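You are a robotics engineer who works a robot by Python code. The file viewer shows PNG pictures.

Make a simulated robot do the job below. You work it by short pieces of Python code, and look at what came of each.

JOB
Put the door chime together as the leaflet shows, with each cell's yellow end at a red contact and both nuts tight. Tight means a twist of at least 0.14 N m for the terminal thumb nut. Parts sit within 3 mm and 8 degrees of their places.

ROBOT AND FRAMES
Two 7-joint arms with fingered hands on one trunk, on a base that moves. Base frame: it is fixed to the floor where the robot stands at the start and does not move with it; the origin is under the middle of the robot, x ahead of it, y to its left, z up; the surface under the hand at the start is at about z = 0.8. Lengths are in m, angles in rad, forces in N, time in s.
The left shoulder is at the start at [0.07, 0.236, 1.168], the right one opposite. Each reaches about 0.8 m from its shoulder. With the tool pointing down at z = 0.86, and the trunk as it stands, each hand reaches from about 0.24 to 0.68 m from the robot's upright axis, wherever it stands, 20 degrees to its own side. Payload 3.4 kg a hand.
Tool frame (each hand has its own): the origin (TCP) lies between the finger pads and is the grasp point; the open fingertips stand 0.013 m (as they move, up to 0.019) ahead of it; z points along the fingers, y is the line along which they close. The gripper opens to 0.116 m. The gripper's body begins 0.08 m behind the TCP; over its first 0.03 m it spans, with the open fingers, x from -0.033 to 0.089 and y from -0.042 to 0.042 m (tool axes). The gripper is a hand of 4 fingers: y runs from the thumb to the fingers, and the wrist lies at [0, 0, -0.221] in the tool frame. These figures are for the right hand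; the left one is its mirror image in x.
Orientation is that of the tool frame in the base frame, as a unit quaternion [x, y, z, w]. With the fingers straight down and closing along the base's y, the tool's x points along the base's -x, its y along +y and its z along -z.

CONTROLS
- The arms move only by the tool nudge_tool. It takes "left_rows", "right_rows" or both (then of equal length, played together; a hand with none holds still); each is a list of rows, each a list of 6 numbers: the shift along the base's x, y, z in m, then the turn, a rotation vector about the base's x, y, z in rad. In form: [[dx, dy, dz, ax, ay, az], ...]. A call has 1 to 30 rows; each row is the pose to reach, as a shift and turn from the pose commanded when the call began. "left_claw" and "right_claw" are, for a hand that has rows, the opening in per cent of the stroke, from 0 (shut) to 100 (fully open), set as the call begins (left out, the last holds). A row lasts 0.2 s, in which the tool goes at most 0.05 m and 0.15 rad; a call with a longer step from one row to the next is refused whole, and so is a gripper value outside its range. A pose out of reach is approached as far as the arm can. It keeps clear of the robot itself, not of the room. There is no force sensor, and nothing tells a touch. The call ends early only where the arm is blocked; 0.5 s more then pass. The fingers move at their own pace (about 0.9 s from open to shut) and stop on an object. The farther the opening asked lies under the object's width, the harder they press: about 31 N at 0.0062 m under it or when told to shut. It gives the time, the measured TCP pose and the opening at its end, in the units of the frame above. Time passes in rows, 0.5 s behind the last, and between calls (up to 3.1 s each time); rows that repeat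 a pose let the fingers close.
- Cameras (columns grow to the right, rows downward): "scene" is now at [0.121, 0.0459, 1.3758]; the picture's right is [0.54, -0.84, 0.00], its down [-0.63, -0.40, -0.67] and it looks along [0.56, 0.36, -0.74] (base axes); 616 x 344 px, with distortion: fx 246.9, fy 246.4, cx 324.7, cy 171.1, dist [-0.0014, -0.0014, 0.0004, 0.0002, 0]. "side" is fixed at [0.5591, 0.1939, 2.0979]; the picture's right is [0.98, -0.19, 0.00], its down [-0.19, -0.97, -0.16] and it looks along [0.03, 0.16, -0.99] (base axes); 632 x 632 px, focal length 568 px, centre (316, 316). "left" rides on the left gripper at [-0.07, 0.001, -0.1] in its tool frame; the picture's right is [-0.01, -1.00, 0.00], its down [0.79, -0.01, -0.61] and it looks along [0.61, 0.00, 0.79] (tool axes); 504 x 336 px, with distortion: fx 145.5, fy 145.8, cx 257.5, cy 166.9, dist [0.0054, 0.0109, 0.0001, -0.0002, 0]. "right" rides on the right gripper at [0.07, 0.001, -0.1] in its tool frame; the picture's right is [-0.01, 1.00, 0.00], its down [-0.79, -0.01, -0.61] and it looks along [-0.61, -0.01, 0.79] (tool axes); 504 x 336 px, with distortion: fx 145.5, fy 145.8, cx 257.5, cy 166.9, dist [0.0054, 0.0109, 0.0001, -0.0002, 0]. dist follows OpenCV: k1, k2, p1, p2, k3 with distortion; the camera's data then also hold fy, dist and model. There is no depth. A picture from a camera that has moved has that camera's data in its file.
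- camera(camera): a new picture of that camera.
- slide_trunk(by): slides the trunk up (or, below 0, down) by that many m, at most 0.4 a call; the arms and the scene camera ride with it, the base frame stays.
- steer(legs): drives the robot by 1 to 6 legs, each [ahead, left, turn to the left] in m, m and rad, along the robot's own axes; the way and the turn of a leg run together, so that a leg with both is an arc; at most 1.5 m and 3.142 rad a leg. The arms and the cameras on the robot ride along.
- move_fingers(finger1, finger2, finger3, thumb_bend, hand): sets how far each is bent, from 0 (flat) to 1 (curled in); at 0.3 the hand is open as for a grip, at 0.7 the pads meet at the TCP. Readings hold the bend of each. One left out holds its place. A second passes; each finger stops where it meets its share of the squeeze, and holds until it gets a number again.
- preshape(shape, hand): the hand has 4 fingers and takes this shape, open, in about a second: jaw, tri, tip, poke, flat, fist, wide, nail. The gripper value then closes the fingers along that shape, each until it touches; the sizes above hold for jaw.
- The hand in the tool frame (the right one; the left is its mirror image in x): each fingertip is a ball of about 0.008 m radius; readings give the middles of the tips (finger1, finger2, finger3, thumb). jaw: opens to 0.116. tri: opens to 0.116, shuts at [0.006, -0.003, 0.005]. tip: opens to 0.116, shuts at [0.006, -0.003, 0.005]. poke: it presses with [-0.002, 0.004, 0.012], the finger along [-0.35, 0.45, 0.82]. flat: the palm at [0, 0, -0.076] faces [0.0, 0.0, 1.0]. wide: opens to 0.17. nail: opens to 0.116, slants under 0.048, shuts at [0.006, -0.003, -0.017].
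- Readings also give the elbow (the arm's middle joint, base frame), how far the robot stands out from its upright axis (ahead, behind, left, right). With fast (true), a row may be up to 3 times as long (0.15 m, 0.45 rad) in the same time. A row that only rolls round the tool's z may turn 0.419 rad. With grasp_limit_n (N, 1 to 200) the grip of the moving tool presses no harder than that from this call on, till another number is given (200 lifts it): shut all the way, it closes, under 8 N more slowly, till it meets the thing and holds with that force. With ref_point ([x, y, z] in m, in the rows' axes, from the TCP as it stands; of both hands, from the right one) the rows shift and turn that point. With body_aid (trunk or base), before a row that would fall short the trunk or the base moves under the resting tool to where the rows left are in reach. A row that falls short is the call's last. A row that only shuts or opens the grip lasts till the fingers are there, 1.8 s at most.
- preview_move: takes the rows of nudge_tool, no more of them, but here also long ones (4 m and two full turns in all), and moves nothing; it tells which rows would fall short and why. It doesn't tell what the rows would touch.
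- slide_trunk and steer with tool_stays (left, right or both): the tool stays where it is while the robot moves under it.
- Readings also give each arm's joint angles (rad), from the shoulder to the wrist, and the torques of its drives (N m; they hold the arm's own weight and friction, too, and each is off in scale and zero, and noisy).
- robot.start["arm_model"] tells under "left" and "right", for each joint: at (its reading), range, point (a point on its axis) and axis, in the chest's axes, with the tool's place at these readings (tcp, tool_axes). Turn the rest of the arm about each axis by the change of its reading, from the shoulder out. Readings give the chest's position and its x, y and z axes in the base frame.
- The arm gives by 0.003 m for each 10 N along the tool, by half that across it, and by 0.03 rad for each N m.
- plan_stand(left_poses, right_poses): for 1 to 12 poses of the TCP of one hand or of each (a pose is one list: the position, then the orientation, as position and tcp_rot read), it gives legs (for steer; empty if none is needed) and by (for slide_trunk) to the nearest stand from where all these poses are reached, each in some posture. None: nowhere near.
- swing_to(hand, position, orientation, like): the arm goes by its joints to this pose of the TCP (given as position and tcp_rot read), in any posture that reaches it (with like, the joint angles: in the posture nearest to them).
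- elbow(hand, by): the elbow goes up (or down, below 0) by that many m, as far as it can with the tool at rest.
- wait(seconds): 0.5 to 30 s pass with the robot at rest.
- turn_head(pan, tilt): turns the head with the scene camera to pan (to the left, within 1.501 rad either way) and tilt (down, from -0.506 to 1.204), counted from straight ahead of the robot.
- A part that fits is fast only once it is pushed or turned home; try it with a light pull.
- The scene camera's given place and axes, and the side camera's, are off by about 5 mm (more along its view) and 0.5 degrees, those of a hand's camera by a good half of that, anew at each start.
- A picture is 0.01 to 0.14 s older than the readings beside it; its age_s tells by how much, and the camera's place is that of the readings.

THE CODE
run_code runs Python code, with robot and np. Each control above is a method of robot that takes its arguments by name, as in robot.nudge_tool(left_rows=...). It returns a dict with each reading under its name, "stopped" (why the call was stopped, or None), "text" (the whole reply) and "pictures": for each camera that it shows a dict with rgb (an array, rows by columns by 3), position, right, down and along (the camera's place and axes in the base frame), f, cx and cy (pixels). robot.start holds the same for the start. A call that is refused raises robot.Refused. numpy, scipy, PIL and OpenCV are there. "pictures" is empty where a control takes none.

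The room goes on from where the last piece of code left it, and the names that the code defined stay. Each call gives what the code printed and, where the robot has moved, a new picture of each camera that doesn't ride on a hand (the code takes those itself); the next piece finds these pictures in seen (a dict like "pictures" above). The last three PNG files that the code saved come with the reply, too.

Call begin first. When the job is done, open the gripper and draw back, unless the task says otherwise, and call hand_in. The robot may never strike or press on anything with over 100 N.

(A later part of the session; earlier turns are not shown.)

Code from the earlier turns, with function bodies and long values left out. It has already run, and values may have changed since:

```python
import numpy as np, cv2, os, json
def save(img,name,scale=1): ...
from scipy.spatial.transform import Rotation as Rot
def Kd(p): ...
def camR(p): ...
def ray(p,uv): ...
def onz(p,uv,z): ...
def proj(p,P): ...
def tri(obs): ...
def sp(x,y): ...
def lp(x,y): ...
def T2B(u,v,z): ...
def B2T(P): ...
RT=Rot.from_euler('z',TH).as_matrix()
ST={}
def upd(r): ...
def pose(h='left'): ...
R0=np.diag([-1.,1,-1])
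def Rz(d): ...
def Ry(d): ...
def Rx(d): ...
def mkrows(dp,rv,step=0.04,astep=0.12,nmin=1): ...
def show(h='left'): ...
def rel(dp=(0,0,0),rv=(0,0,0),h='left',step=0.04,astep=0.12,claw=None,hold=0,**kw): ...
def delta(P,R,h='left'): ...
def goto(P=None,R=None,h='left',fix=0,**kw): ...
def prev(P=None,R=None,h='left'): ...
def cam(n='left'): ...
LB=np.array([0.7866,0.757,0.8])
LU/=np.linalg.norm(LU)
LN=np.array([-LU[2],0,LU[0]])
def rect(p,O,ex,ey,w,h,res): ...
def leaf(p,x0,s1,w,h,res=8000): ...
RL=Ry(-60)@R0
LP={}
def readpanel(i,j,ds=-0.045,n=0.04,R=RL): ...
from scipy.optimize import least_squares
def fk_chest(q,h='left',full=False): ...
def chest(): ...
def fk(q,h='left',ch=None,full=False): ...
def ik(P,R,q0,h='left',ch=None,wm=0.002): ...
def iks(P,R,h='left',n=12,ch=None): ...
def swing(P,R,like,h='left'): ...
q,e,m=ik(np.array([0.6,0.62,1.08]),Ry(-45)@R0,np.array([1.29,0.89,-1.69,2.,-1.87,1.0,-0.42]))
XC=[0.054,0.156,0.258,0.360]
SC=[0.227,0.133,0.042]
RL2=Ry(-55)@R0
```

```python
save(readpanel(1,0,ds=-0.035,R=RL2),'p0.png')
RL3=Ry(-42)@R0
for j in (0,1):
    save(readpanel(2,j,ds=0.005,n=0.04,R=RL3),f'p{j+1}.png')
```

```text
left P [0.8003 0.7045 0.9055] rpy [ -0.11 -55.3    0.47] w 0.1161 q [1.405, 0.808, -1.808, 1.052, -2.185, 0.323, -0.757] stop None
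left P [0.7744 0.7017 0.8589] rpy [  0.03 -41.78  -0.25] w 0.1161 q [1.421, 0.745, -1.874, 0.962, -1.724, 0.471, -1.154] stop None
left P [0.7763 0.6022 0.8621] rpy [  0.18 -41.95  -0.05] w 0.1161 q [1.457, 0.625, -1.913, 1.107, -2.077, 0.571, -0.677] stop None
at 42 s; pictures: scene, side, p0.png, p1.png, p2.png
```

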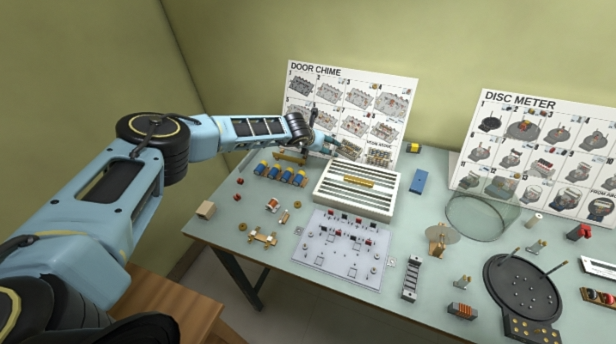

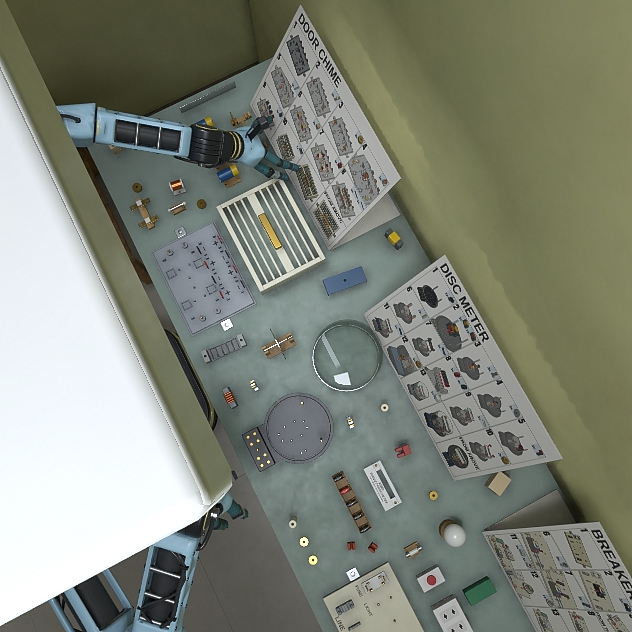

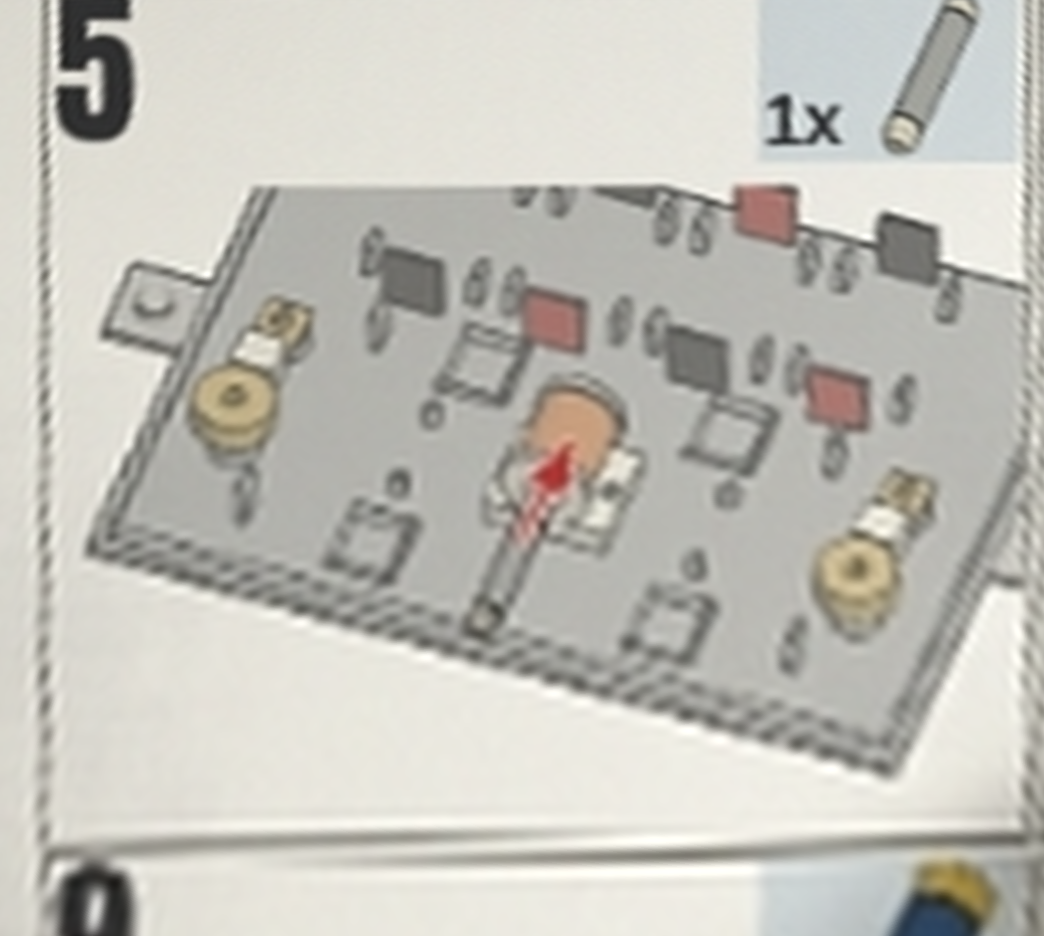

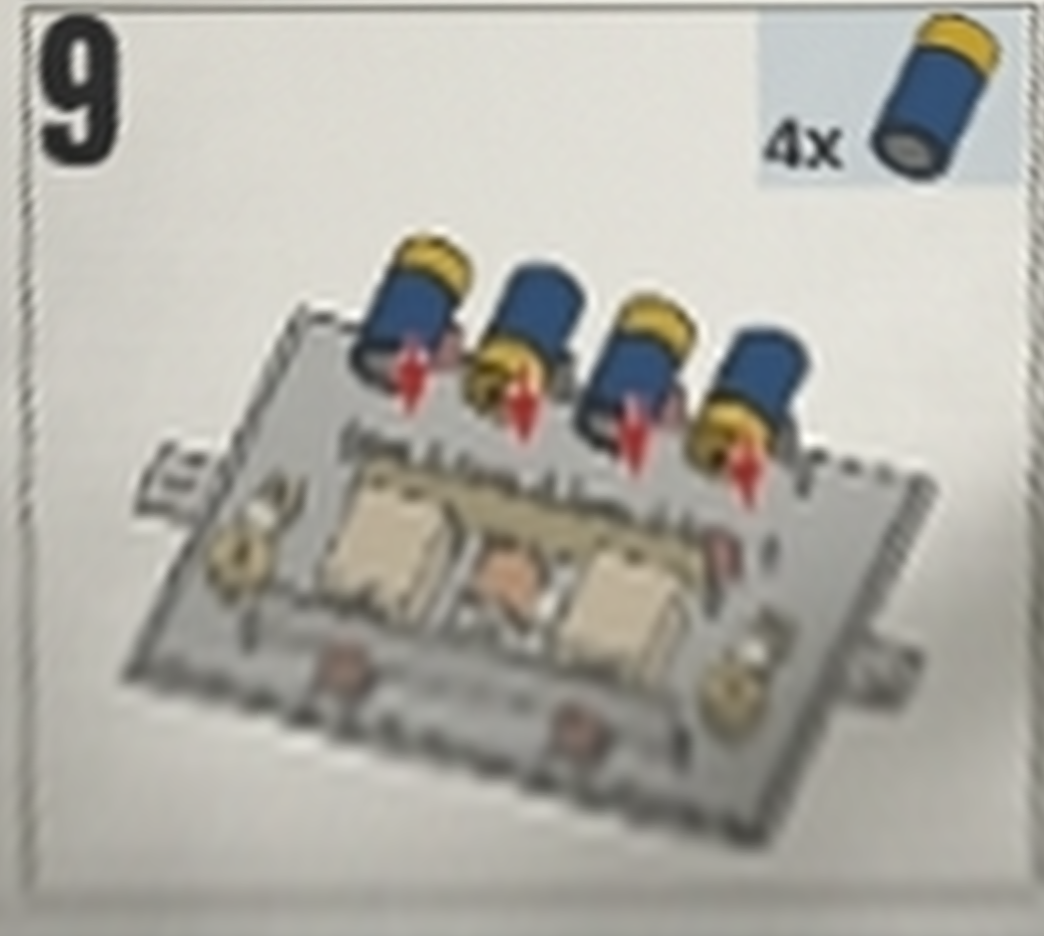

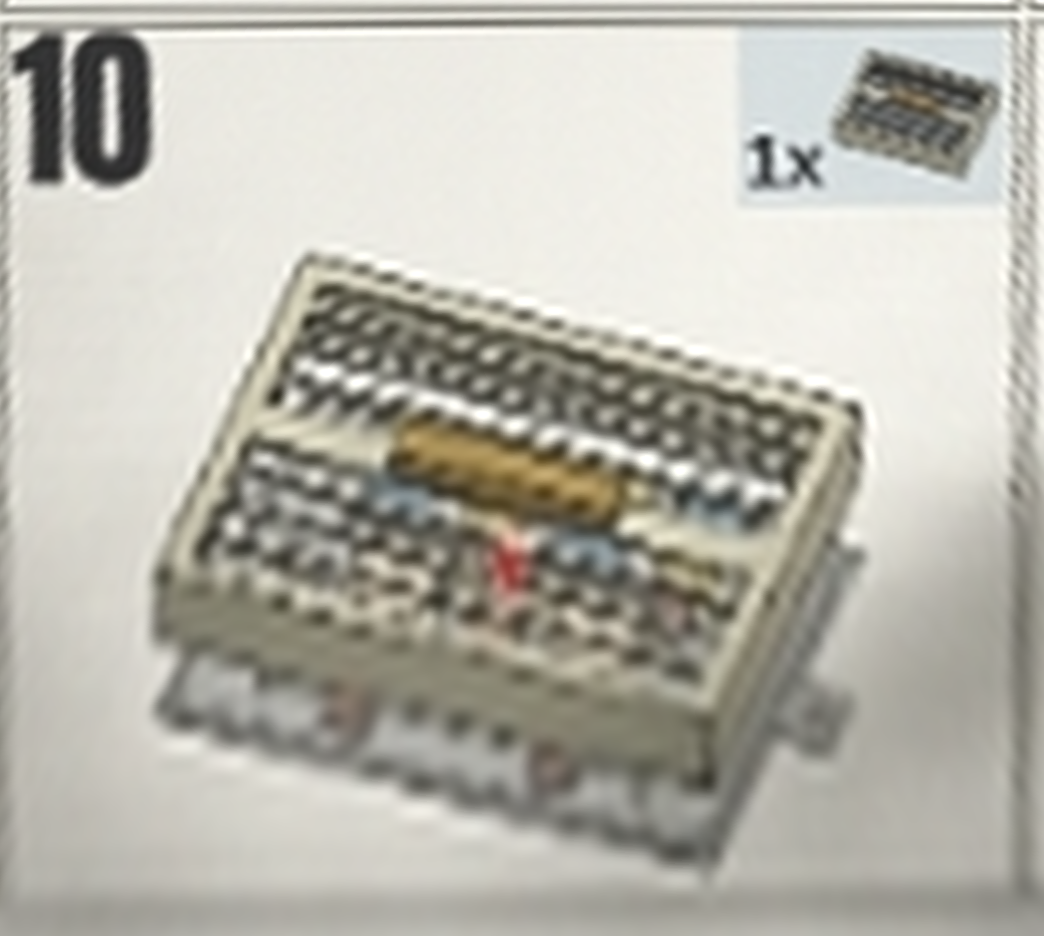

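```python
rel([0,0,0.04])
for j in (2,3):
    goto([0.785,0.757-XC[j],0.895],Ry(-35)@R0);show()
    p=cam();LP[2,j]=p
    save(leaf(p,XC[j]-0.058,SC[2]+0.052,0.116,0.104,9000),f'p{j}.png')
save(p['rgb'],'l.png',3)
```

```text
left P [0.786  0.4999 0.895 ] rpy [ -0.17 -34.8    0.09] w 0.1161 q [1.499, 0.354, -1.833, 0.927, -1.883, 0.813, -0.784] stop None
left P [0.7857 0.3977 0.8959] rpy [ -0.17 -34.8    0.09] w 0.1161 q [1.47, 0.052, -1.82, 0.693, -1.897, 0.869, -0.717] stop None
at 46 s; pictures: scene, side, p2.png, p3.png, l.png
```

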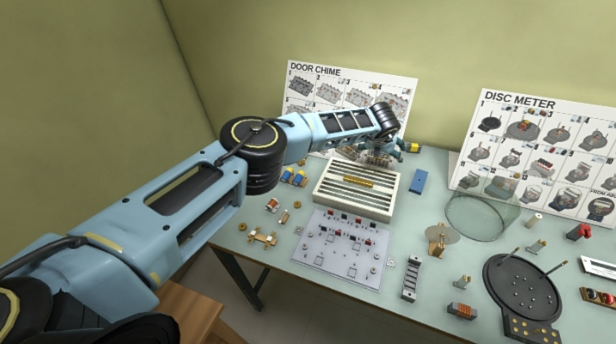

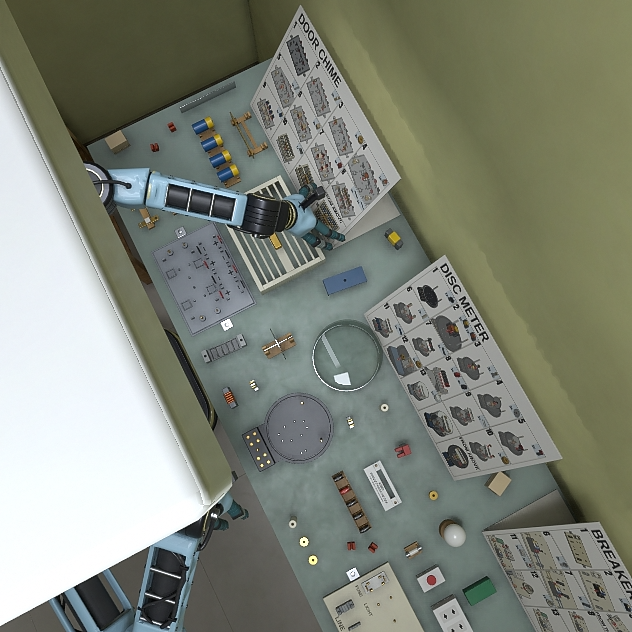

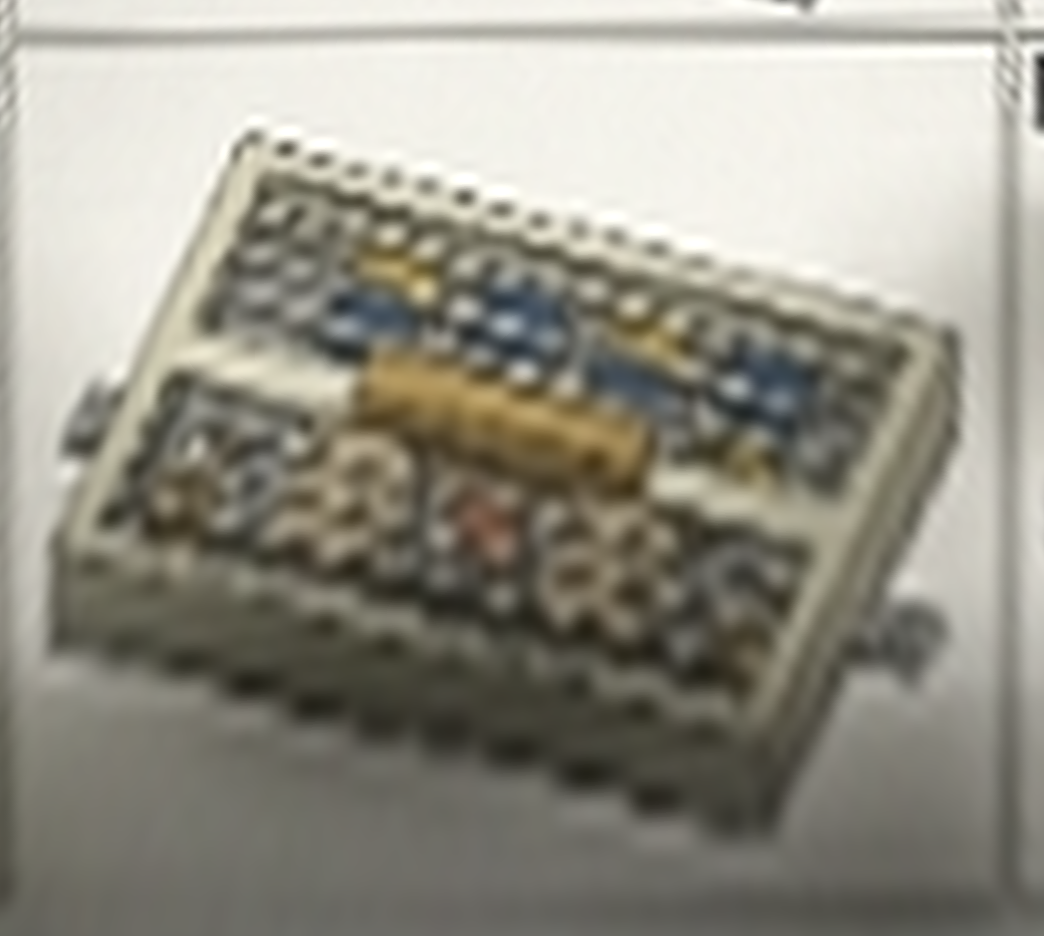

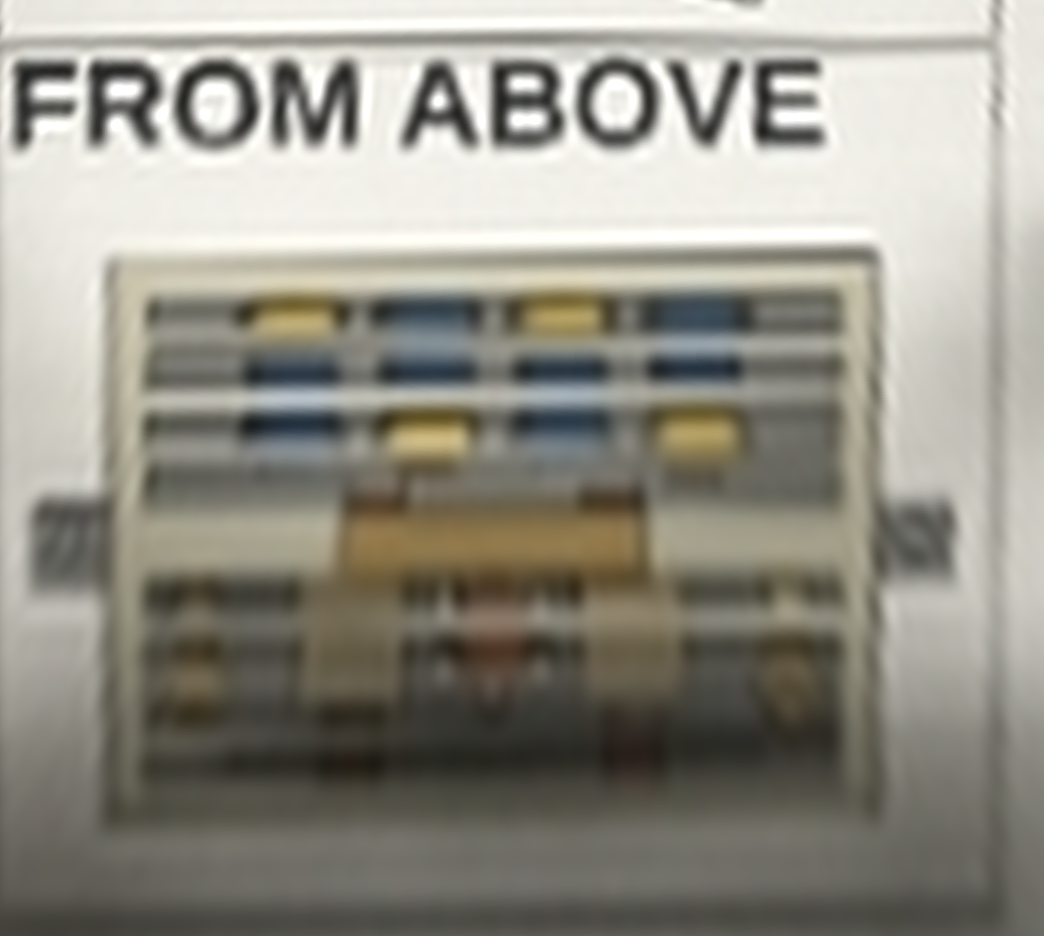

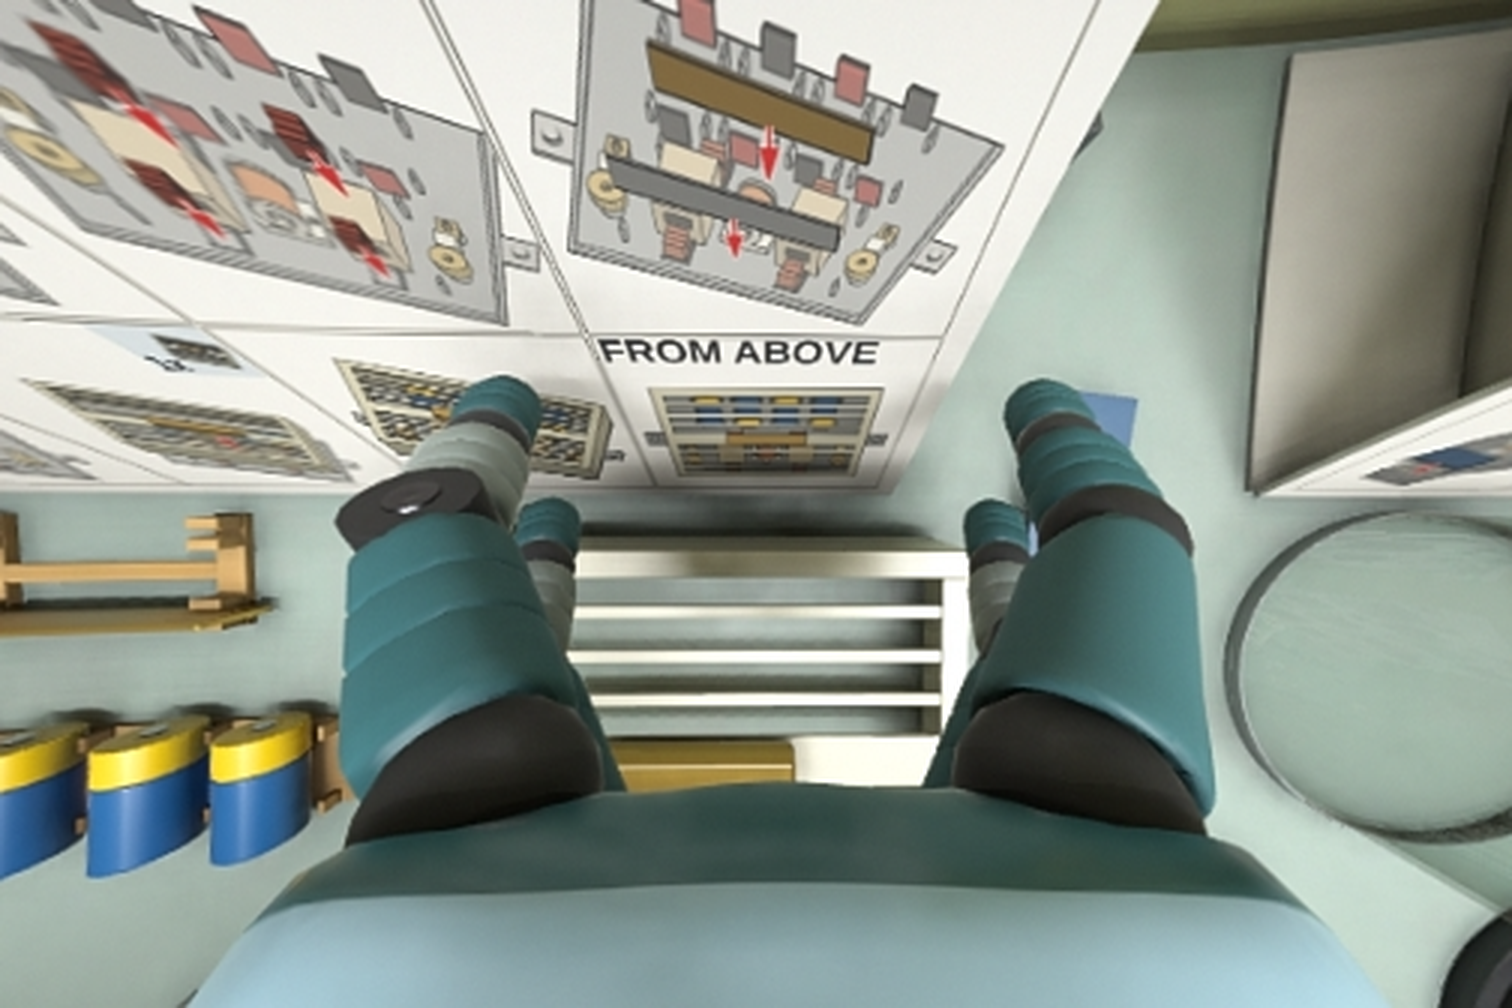

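```python
def top(p,u0,u1,v0,v1,z,res=6000,grid=0.01):
    im=rect(p,[u1,v1,z],[0,-1,0],[-1,0,0],v1-v0,u1-u0,res).copy()
    if grid:
        for v in np.arange(np.ceil(v0/grid-1e-6)*grid,v1,grid):
            x=int(round((v1-v)*res-.5)); cv2.line(im,(x,0),(x,10),(255,0,255),1)
            cv2.putText(im,'%d'%round(v*1000),(x-14,24),0,0.42,(255,0,255),1,cv2.LINE_AA)
            for u in np.arange(np.ceil(u0/grid-1e-6)*grid,u1,grid):
                y=int(round((u1-u)*res-.5)); cv2.circle(im,(x,y),1,(255,0,255),-1)
        for u in np.arange(np.ceil(u0/grid-1e-6)*grid,u1,grid):
            y=int(round((u1-u)*res-.5)); cv2.line(im,(0,y),(10,y),(255,0,255),1)
            cv2.putText(im,'%d'%round(u*1000),(12,y+4),0,0.42,(255,0,255),1,cv2.LINE_AA)
    return im
goto([0.68,0.42,0.96],Ry(-30)@R0)
goto([0.47,0.42,0.88],Ry(-15)@R0);show()
pA=cam();save(pA['rgb'],'l.png',3)
save(top(pA,0.40,0.59,0.28,0.56,0.804,6000),'a.png')
```

```text
left P [0.4684 0.4202 0.8783] rpy [  0.24 -15.02   0.07] w 0.1161 q [1.663, 0.63, -1.972, 2.142, -1.977, 1.239, 0.038] stop None
at 50 s; pictures: scene, side, l.png, a.png
```

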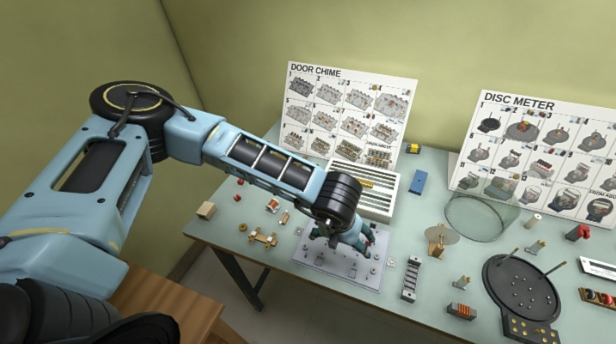

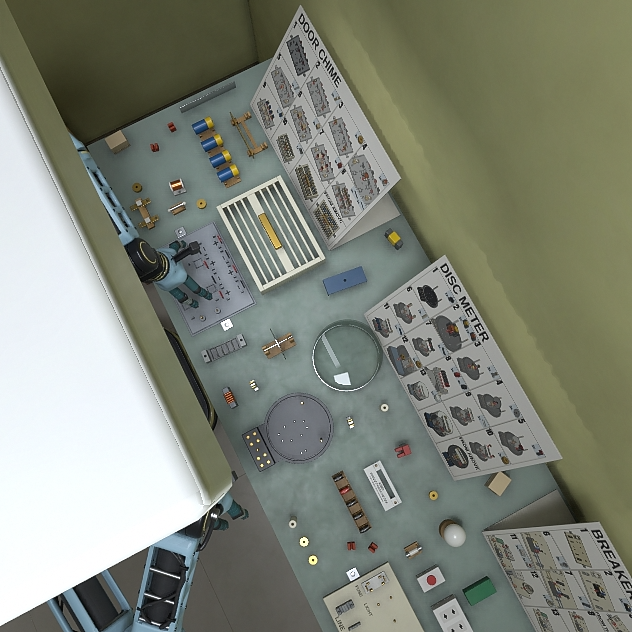

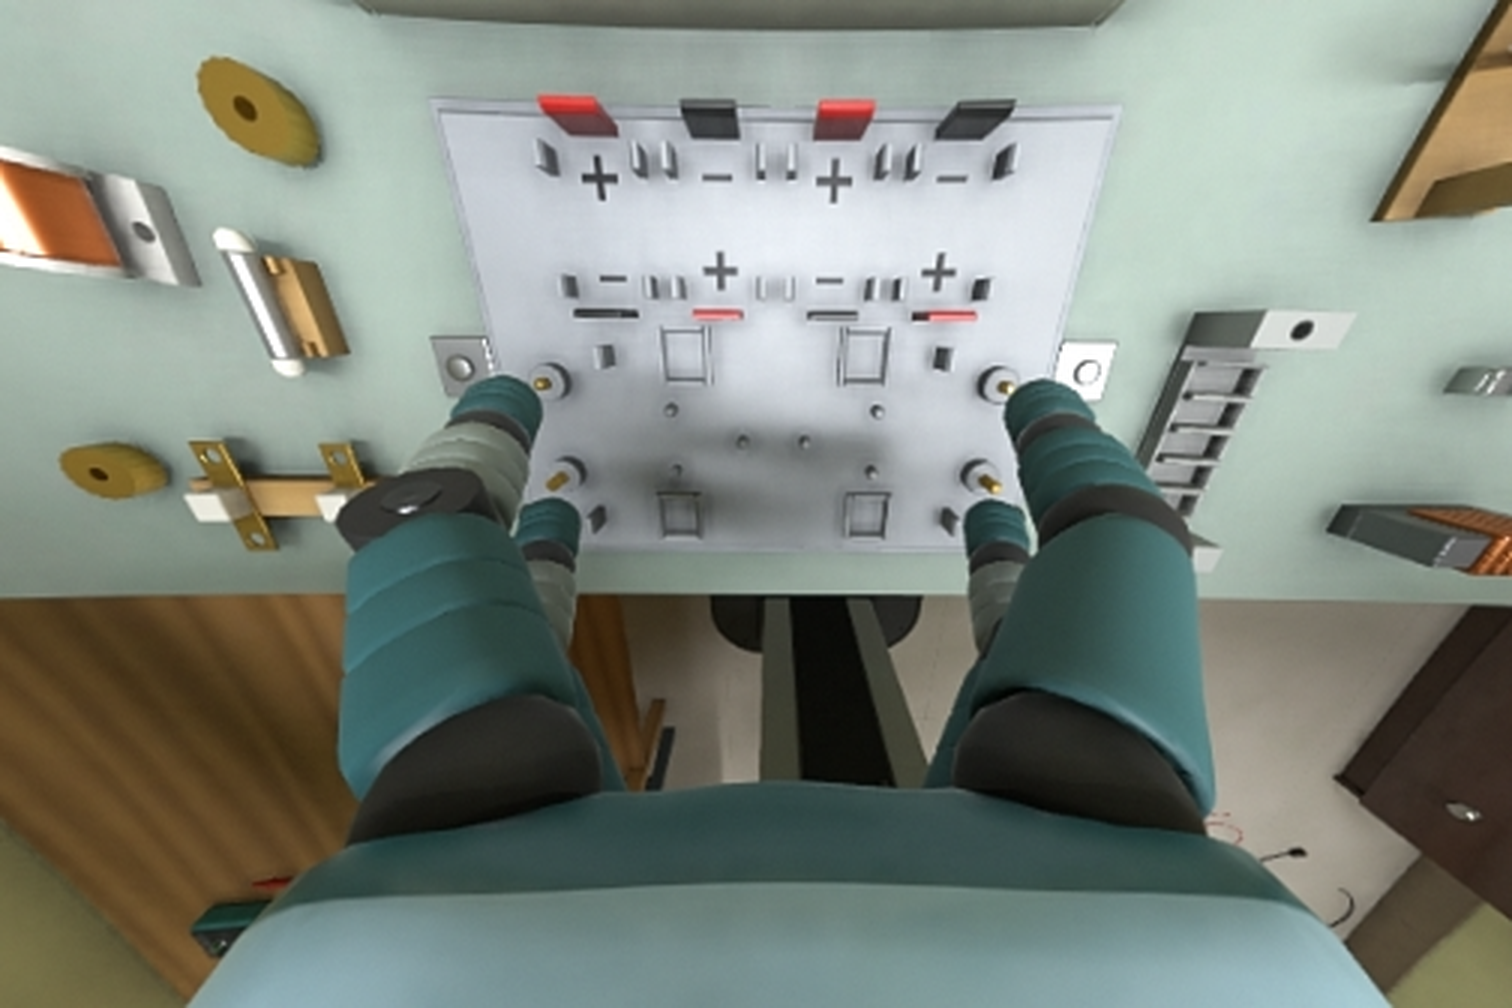

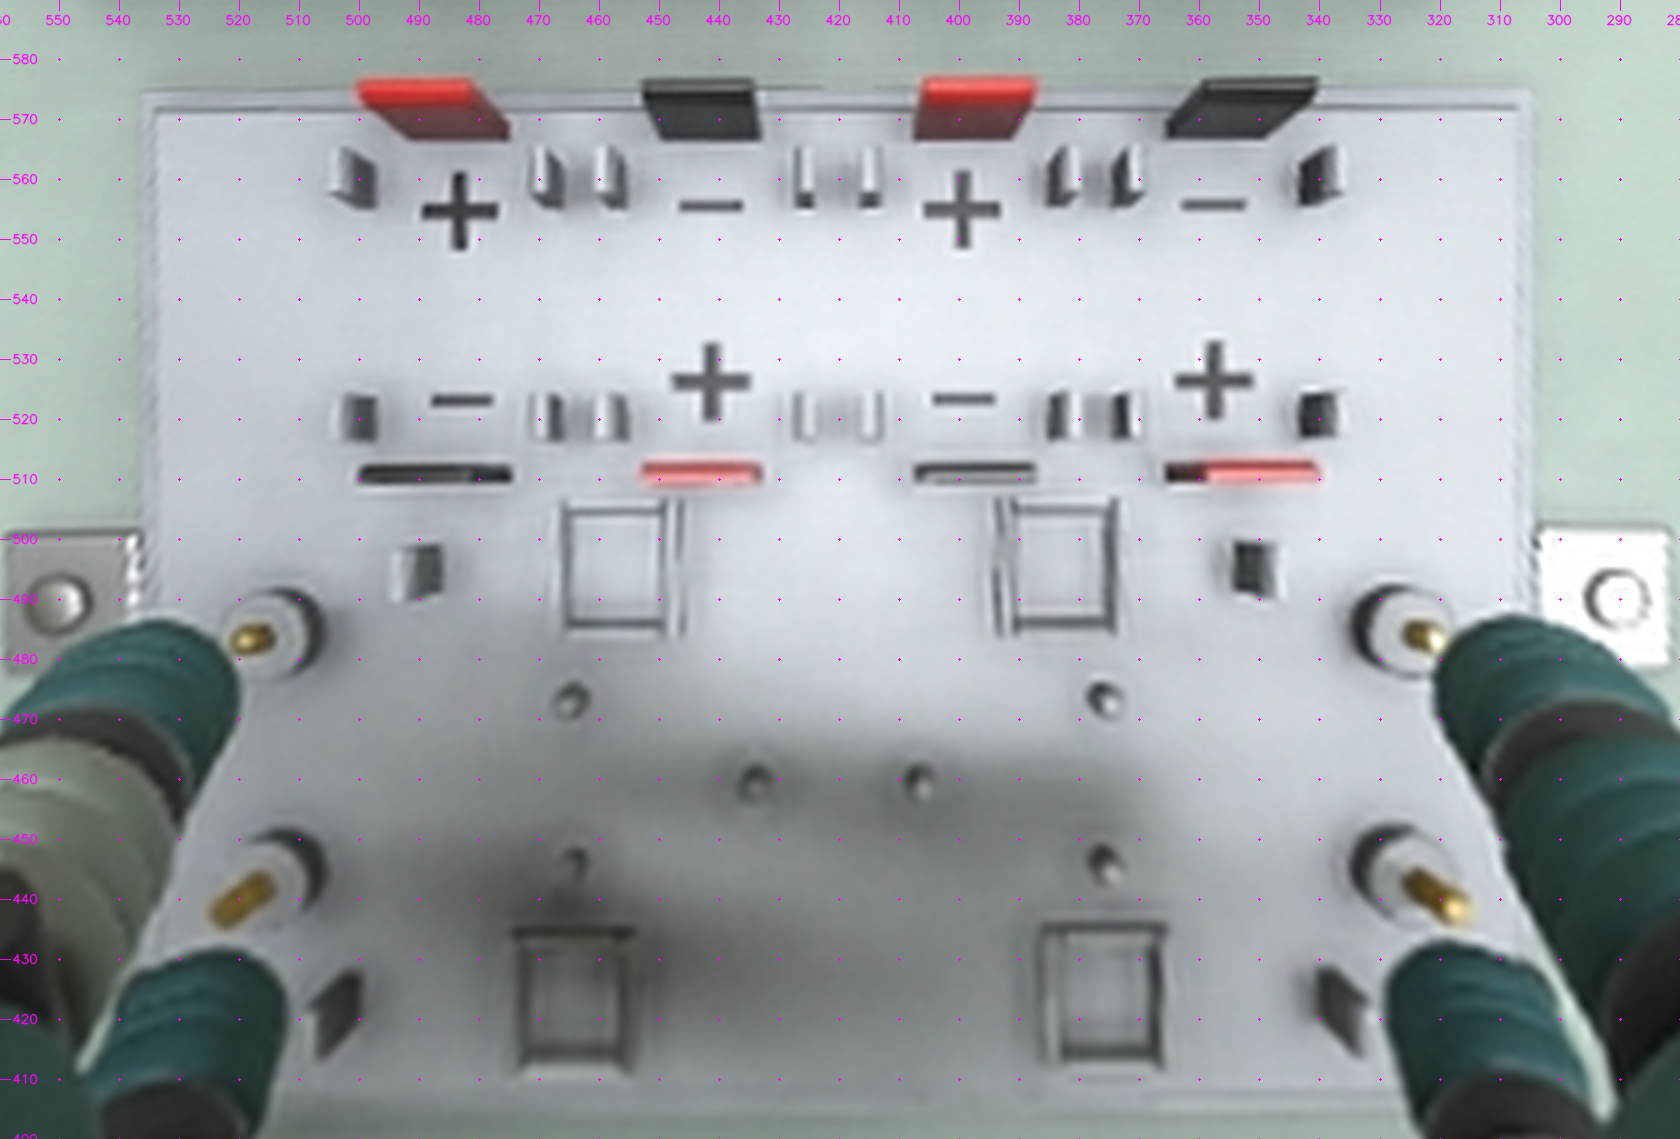

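```python
CAL=[pA]
tgt=np.array([0.54,0.42,0.804])
for yaw,pit,zz,off in [(0,0,0.88,0.035),(-45,-10,0.89,0.04),(-90,-10,0.89,0.04),(-90,5,0.92,0.02),(-30,-30,0.88,0.03),(30,-30,0.88,0.03),(45,-5,0.89,0.04),(90,-10,0.89,0.04),(135,0,0.90,0.03),(90,5,0.92,0.02),(0,-10,0.94,0.04)]:
    d=Rz(yaw)@np.array([1,0,0.])
    P=tgt-d*off;P[2]=zz
    r=goto(P,Rz(yaw)@Ry(pit)@R0,hold=2);show()
    CAL.append(cam())
ims=[top(p,0.46,0.59,0.32,0.52,0.804,2200,0) for p in CAL]
save(np.vstack([np.hstack(ims[i*4:i*4+4]) for i in range(3)]),'a.png')
```

```text
left P [0.5044 0.4191 0.8804] rpy [ 0.03  0.23 -0.05] w 0.1161 q [1.623, 0.548, -1.88, 1.777, -1.583, 1.286, -0.349] stop None
left P [0.5127 0.4503 0.8898] rpy [  0.09 -10.15 -45.07] w 0.1161 q [1.641, 0.775, -1.887, 1.953, -1.702, 1.14, -1.154] stop None
left P [0.5397 0.4593 0.8903] rpy [ -0.4   -9.86 -89.75] w 0.1161 q [1.604, 0.73, -1.841, 1.714, -1.475, 1.183, -2.194] stop None
left P [0.5399 0.44   0.9209] rpy [  0.23   4.88 -89.83] w 0.1161 q [1.707, 0.51, -1.868, 1.649, -1.51, 1.407, -2.025] stop None
left P [0.5138 0.4347 0.8803] rpy [ -0.13 -30.13 -30.24] w 0.1161 q [1.571, 0.909, -1.941, 2.197, -2.253, 0.939, -0.565] stop None
left P [0.5137 0.4046 0.879 ] rpy [  0.39 -29.67  29.85] w 0.1161 q [1.396, 0.408, -1.747, 1.934, -2.258, 1.669, 0.529] stop None
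left P [0.5113 0.3922 0.8905] rpy [ 0.03 -5.09 45.05] w 0.1161 q [1.328, 0.459, -1.506, 1.737, -1.873, 1.604, 0.485] stop None
left P [0.5401 0.3805 0.8897] rpy [  0.25 -10.53  90.19] w 0.1161 q [1.321, 0.264, -1.473, 1.438, -1.885, 1.735, 1.157] stop None
left P [0.5611 0.3986 0.8992] rpy [ -0.22   0.42 134.91] w 0.1161 q [1.251, 0.401, -1.325, 1.489, -1.881, 1.653, 1.819] stop None
left P [0.5402 0.3995 0.9212] rpy [-0.27  4.95 89.74] w 0.1161 q [1.274, 0.511, -1.318, 1.646, -1.789, 1.607, 1.086] stop None
left P [0.5    0.4211 0.9401] rpy [ 0.17 -9.88  0.12] w 0.1161 q [1.389, 0.653, -1.45, 1.997, -1.869, 1.597, -0.248] stop None
at 72 s; pictures: scene, side, a.png
```

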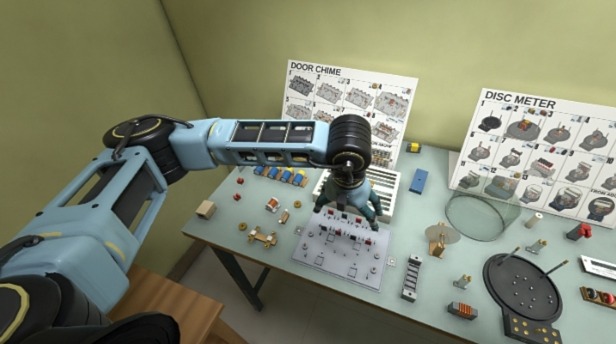

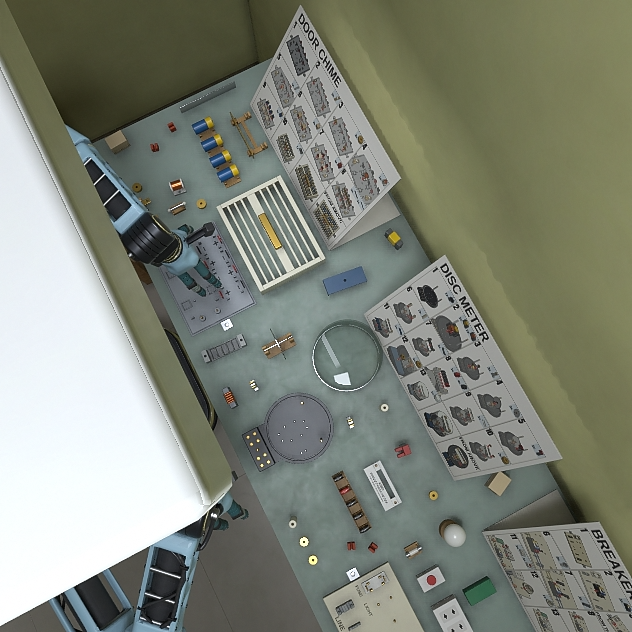

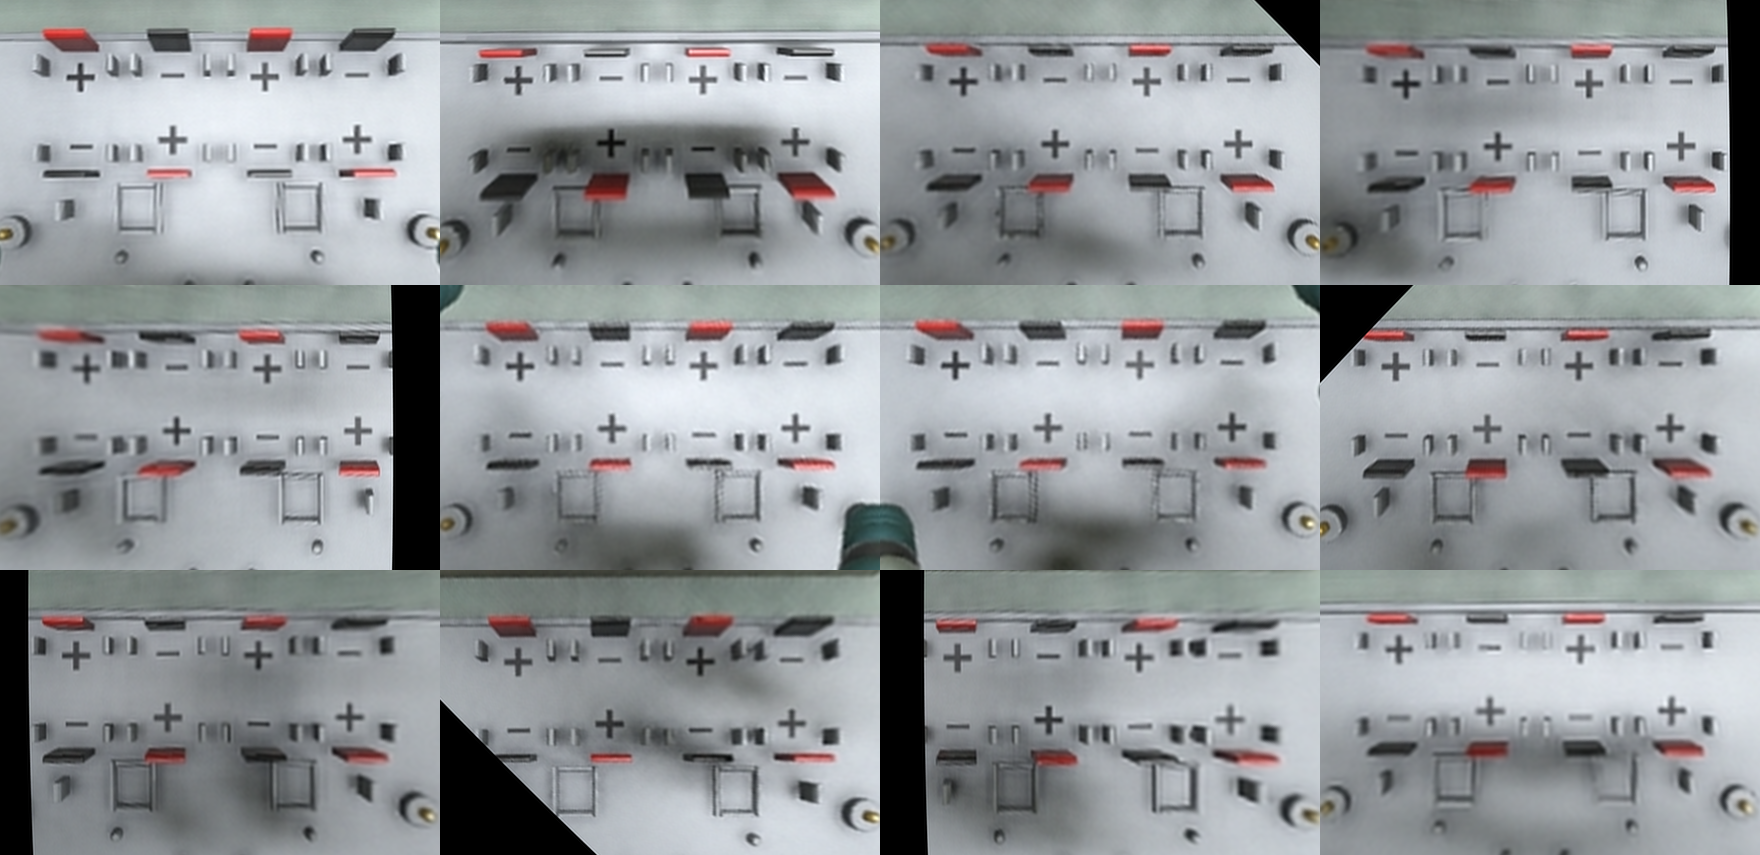

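```python
marks=[('+',0.5547,0.4832),('-',0.5555,0.4413),('+',0.555,0.3995),('-',0.5557,0.3576),('-',0.523,0.4828),('+',0.5262,0.4412),('-',0.5233,0.399),('+',0.5265,0.3574)]
def tmpl(k,res):
    n=int(0.016*res)|1;c=n//2;t=np.ones((n,n),np.float32)
    y,x=np.mgrid[-c:c+1,-c:c+1]/res
    if k=='+': t[((abs(x)<0.0065)&(abs(y)<0.0011))|((abs(y)<0.0065)&(abs(x)<0.0011))]=0
    else: t[(abs(x)<0.0053)&(abs(y)<0.001)]=0
    t=cv2.GaussianBlur(t,(0,0),0.0005*res)
    if k=='-': t=t[c-int(0.004*res):c+int(0.004*res)+1]
    return t
def findmark(p,k,u,v,z=0.804,res=10000,s=0.006):
    t=tmpl(k,res);h=t.shape[0]/res/2+s;w=t.shape[1]/res/2+s
    im=rect(p,[u+h,v+w,z],[0,-1,0],[-1,0,0],2*w,2*h,res)
    g=np.log(im.mean(2).astype(np.float32)+5)
    m=cv2.matchTemplate(g,t,cv2.TM_CCOEFF_NORMED);_,mx,_,(x,y)=cv2.minMaxLoc(m)
    P=np.array([u+h-(y+t.shape[0]/2)/res,v+w-(x+t.shape[1]/2)/res,z])
    return proj(p,P)[0],mx,P
OBS=[]
for i,p in enumerate(CAL):
    for j,(k,u,v) in enumerate(marks):
        uv,mx,P=findmark(p,k,u,v)
        if mx>0.75: OBS.append((i,j,uv))
print(len(OBS))
# nominal mount from data
def mount(p):
    P,R=p['tool'];return R.T@(p['position']-P),R.T@camR(p)
for p in CAL[:4]: 
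    t,R=mount(p);print(t,Rot.from_matrix(R).as_rotvec(degrees=True))
T0=np.mean([mount(p)[0] for p in CAL],0);RM0=Rot.from_matrix([mount(p)[1] for p in CAL]).mean().as_matrix()
def corrected(p,x,dx=None):
    q=dict(p);R=camR(p)
    pos=p['position']+R@x[:3];R=R@Rot.from_rotvec(x[3:6]).as_matrix()
    if dx is not None:
        P,Rt=p['tool'];D=Rot.from_rotvec(dx[3:]).as_matrix()
        pos=P+D@(pos-P)+dx[:3];R=D@R
    q['position']=pos;q['right'],q['down'],q['along']=R.T
    return q
def res_(x):
    pts=x[6:30].reshape(8,3);dxs=x[30:].reshape(-1,6)
    cs=[corrected(p,x[:6],d) for p,d in zip(CAL,dxs)]
    r=[(proj(cs[i],pts[j])[0]-uv)/0.15 for i,j,uv in OBS]
    return np.r_[np.concatenate(r),(dxs[:,:3]/0.0003).ravel(),(dxs[:,3:]/0.002).ravel(),x[:3]/0.003,x[3:6]/0.006]
x0=np.r_[np.zeros(6),np.array([[u,v,0.804] for k,u,v in marks]).ravel(),np.zeros(6*len(CAL))]
s=least_squares(res_,x0,loss='soft_l1',x_scale=0.001)
x=s.x;print('mount',x[:3]*1000,np.degrees(x[3:6]),'in tool',RM0@x[:3]*1000);print(x[6:30].reshape(8,3))
print('px rms',np.sqrt(np.mean(s.fun[:2*len(OBS)]**2))*0.15)
print(np.c_[x[30:].reshape(-1,6)[:,:3]*1000,np.degrees(x[30:].reshape(-1,6)[:,3:])].round(2))
cov=np.linalg.inv(s.jac.T@s.jac);print(np.sqrt(np.diag(cov))[:9]*1000)
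```

```text
96
[-0.069   0.0008 -0.1005] [-29.2103  29.5541 -86.9143]
[-0.0689  0.0013 -0.1008] [-29.2252  29.3599 -87.1254]
[-0.0687 -0.0006 -0.1005] [-29.1594  29.4341 -86.9758]
[-0.069  -0.0007 -0.1001] [-29.258   29.3812 -86.972 ]
mount [-0.2065 -0.1518  4.6247] [-0.2386  0.2534 -0.0777] in tool [2.6877 0.1799 3.7679]
[[0.5505 0.481  0.8078]
 [0.5514 0.4409 0.8075]
 [0.551  0.4011 0.8076]
 [0.5519 0.3609 0.8075]
 [0.5203 0.4807 0.8079]
 [0.5233 0.4409 0.8076]
 [0.5207 0.4007 0.8071]
 [0.5238 0.3608 0.8074]]
px rms 0.06806388386080933
[[ 0.26  0.76 -0.31  0.09 -0.   -0.02]
 [-0.21  0.08 -0.78  0.01  0.09 -0.03]
 [ 0.34 -0.05 -0.01 -0.   -0.05  0.12]
 [-0.05  0.15 -0.07  0.03  0.02  0.01]
 [-0.1  -0.19  0.38 -0.05  0.02  0.1 ]
 [ 0.19 -0.42  0.07 -0.06 -0.04  0.04]
 [-0.59 -0.09 -0.31 -0.02  0.07 -0.03]
 [-0.37 -0.05  0.14 -0.01  0.04 -0.03]
 [-0.29  0.22  0.95  0.06  0.06  0.05]
 [ 0.59 -0.03  0.23 -0.02 -0.04 -0.05]
 [ 0.35  0.2  -0.01  0.05 -0.12 -0.02]
 [-0.05 -0.28 -0.11 -0.08  0.03 -0.03]]
[0.5325 0.7183 1.2044 2.72   3.4612 4.5907 0.3761 0.4997 1.0174]
at 72 s; pictures: none, as the robot has not moved
```

```python
def viatool(p,w=1.0):
    q=dict(p);P,R=p['tool']
    pos=P+R@T0;Rc=R@RM0
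    pos=w*pos+(1-w)*p['position'];Rc=Rot.from_matrix([Rc,camR(p)]).mean(weights=[w+1e-9,1-w+1e-9]).as_matrix()
    q['position']=pos;q['right'],q['down'],q['along']=Rc.T;return q
CALraw=list(CAL)
for w in (0,0.5,1):
    CAL=[viatool(p,w) for p in CALraw]
    s=least_squares(res_,x0,loss='soft_l1',x_scale=0.001);x=s.x
    d=x[30:].reshape(-1,6)
    print(w,s.cost,'mount',x[:3]*1000,np.degrees(x[3:6]),'z',x[6:30].reshape(8,3).mean(0),'rms',d[:,:3].std(0)*1000,np.degrees(d[:,3:].std(0)))
CAL=CALraw
s=least_squares(res_,x0,loss='soft_l1',x_scale=0.001);XM=s.x[:6].copy()
def overlay(p,scale=4,box=(130,90,380,230),tips=True,pts=None,lines=None):
    x0_,y0_,x1_,y1_=box
    im=cv2.resize(np.ascontiguousarray(p['rgb'][y0_:y1_,x0_:x1_]),None,fx=scale,fy=scale,interpolation=cv2.INTER_LANCZOS4)
    f=lambda uv:((uv-np.array([x0_,y0_])+.5)*scale-.5)
    if tips:
        P,R=p['tool']
        for t in p['tips']:
            c=P+R@t;d=c-p['position'];D=np.linalg.norm(d);d/=D
            a=np.cross(d,[0,0,1.]);a/=np.linalg.norm(a);b=np.cross(d,a)
            th=np.linspace(0,2*np.pi,40)
            for uv in f(proj(p,c+0.008*(np.outer(np.cos(th),a)+np.outer(np.sin(th),b)))): cv2.circle(im,tuple(np.round(uv).astype(int).tolist()),1,(255,0,255),-1)
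    if pts is not None:
        for uv in f(proj(p,pts)): cv2.drawMarker(im,tuple(np.round(uv).astype(int).tolist()),(255,0,0),cv2.MARKER_CROSS,9,1)
    for L in (lines or []):
        uv=f(proj(p,L));cv2.polylines(im,[np.round(uv*16).astype(np.int32)],False,(0,255,0),1,cv2.LINE_AA,4)
    return im
p=viatool(CAL[0])
save(np.vstack([overlay(p,6,(130,110,380,200)),overlay(corrected(p,XM),6,(130,110,380,200))]),'a.png')
```

```text
0 36.28149273861179 mount [-0.2065 -0.1518  4.6247] [-0.2386  0.2534 -0.0777] z [0.5366 0.4209 0.8075] rms [0.3304 0.2877 0.4011] [0.0498 0.057  0.0541]
0.5 27.46772392479312 mount [0.0661 0.0906 4.6308] [-0.1585  0.1709  0.0313] z [0.5368 0.4205 0.8073] rms [0.1864 0.2864 0.1815] [0.0533 0.0455 0.0382]
1 33.48890060781222 mount [0.396  0.3904 4.2532] [-0.1078  0.0943  0.1022] z [0.537  0.4201 0.807 ] rms [0.2457 0.4011 0.2041] [0.075  0.0463 0.0431]
at 72 s; pictures: a.png
```

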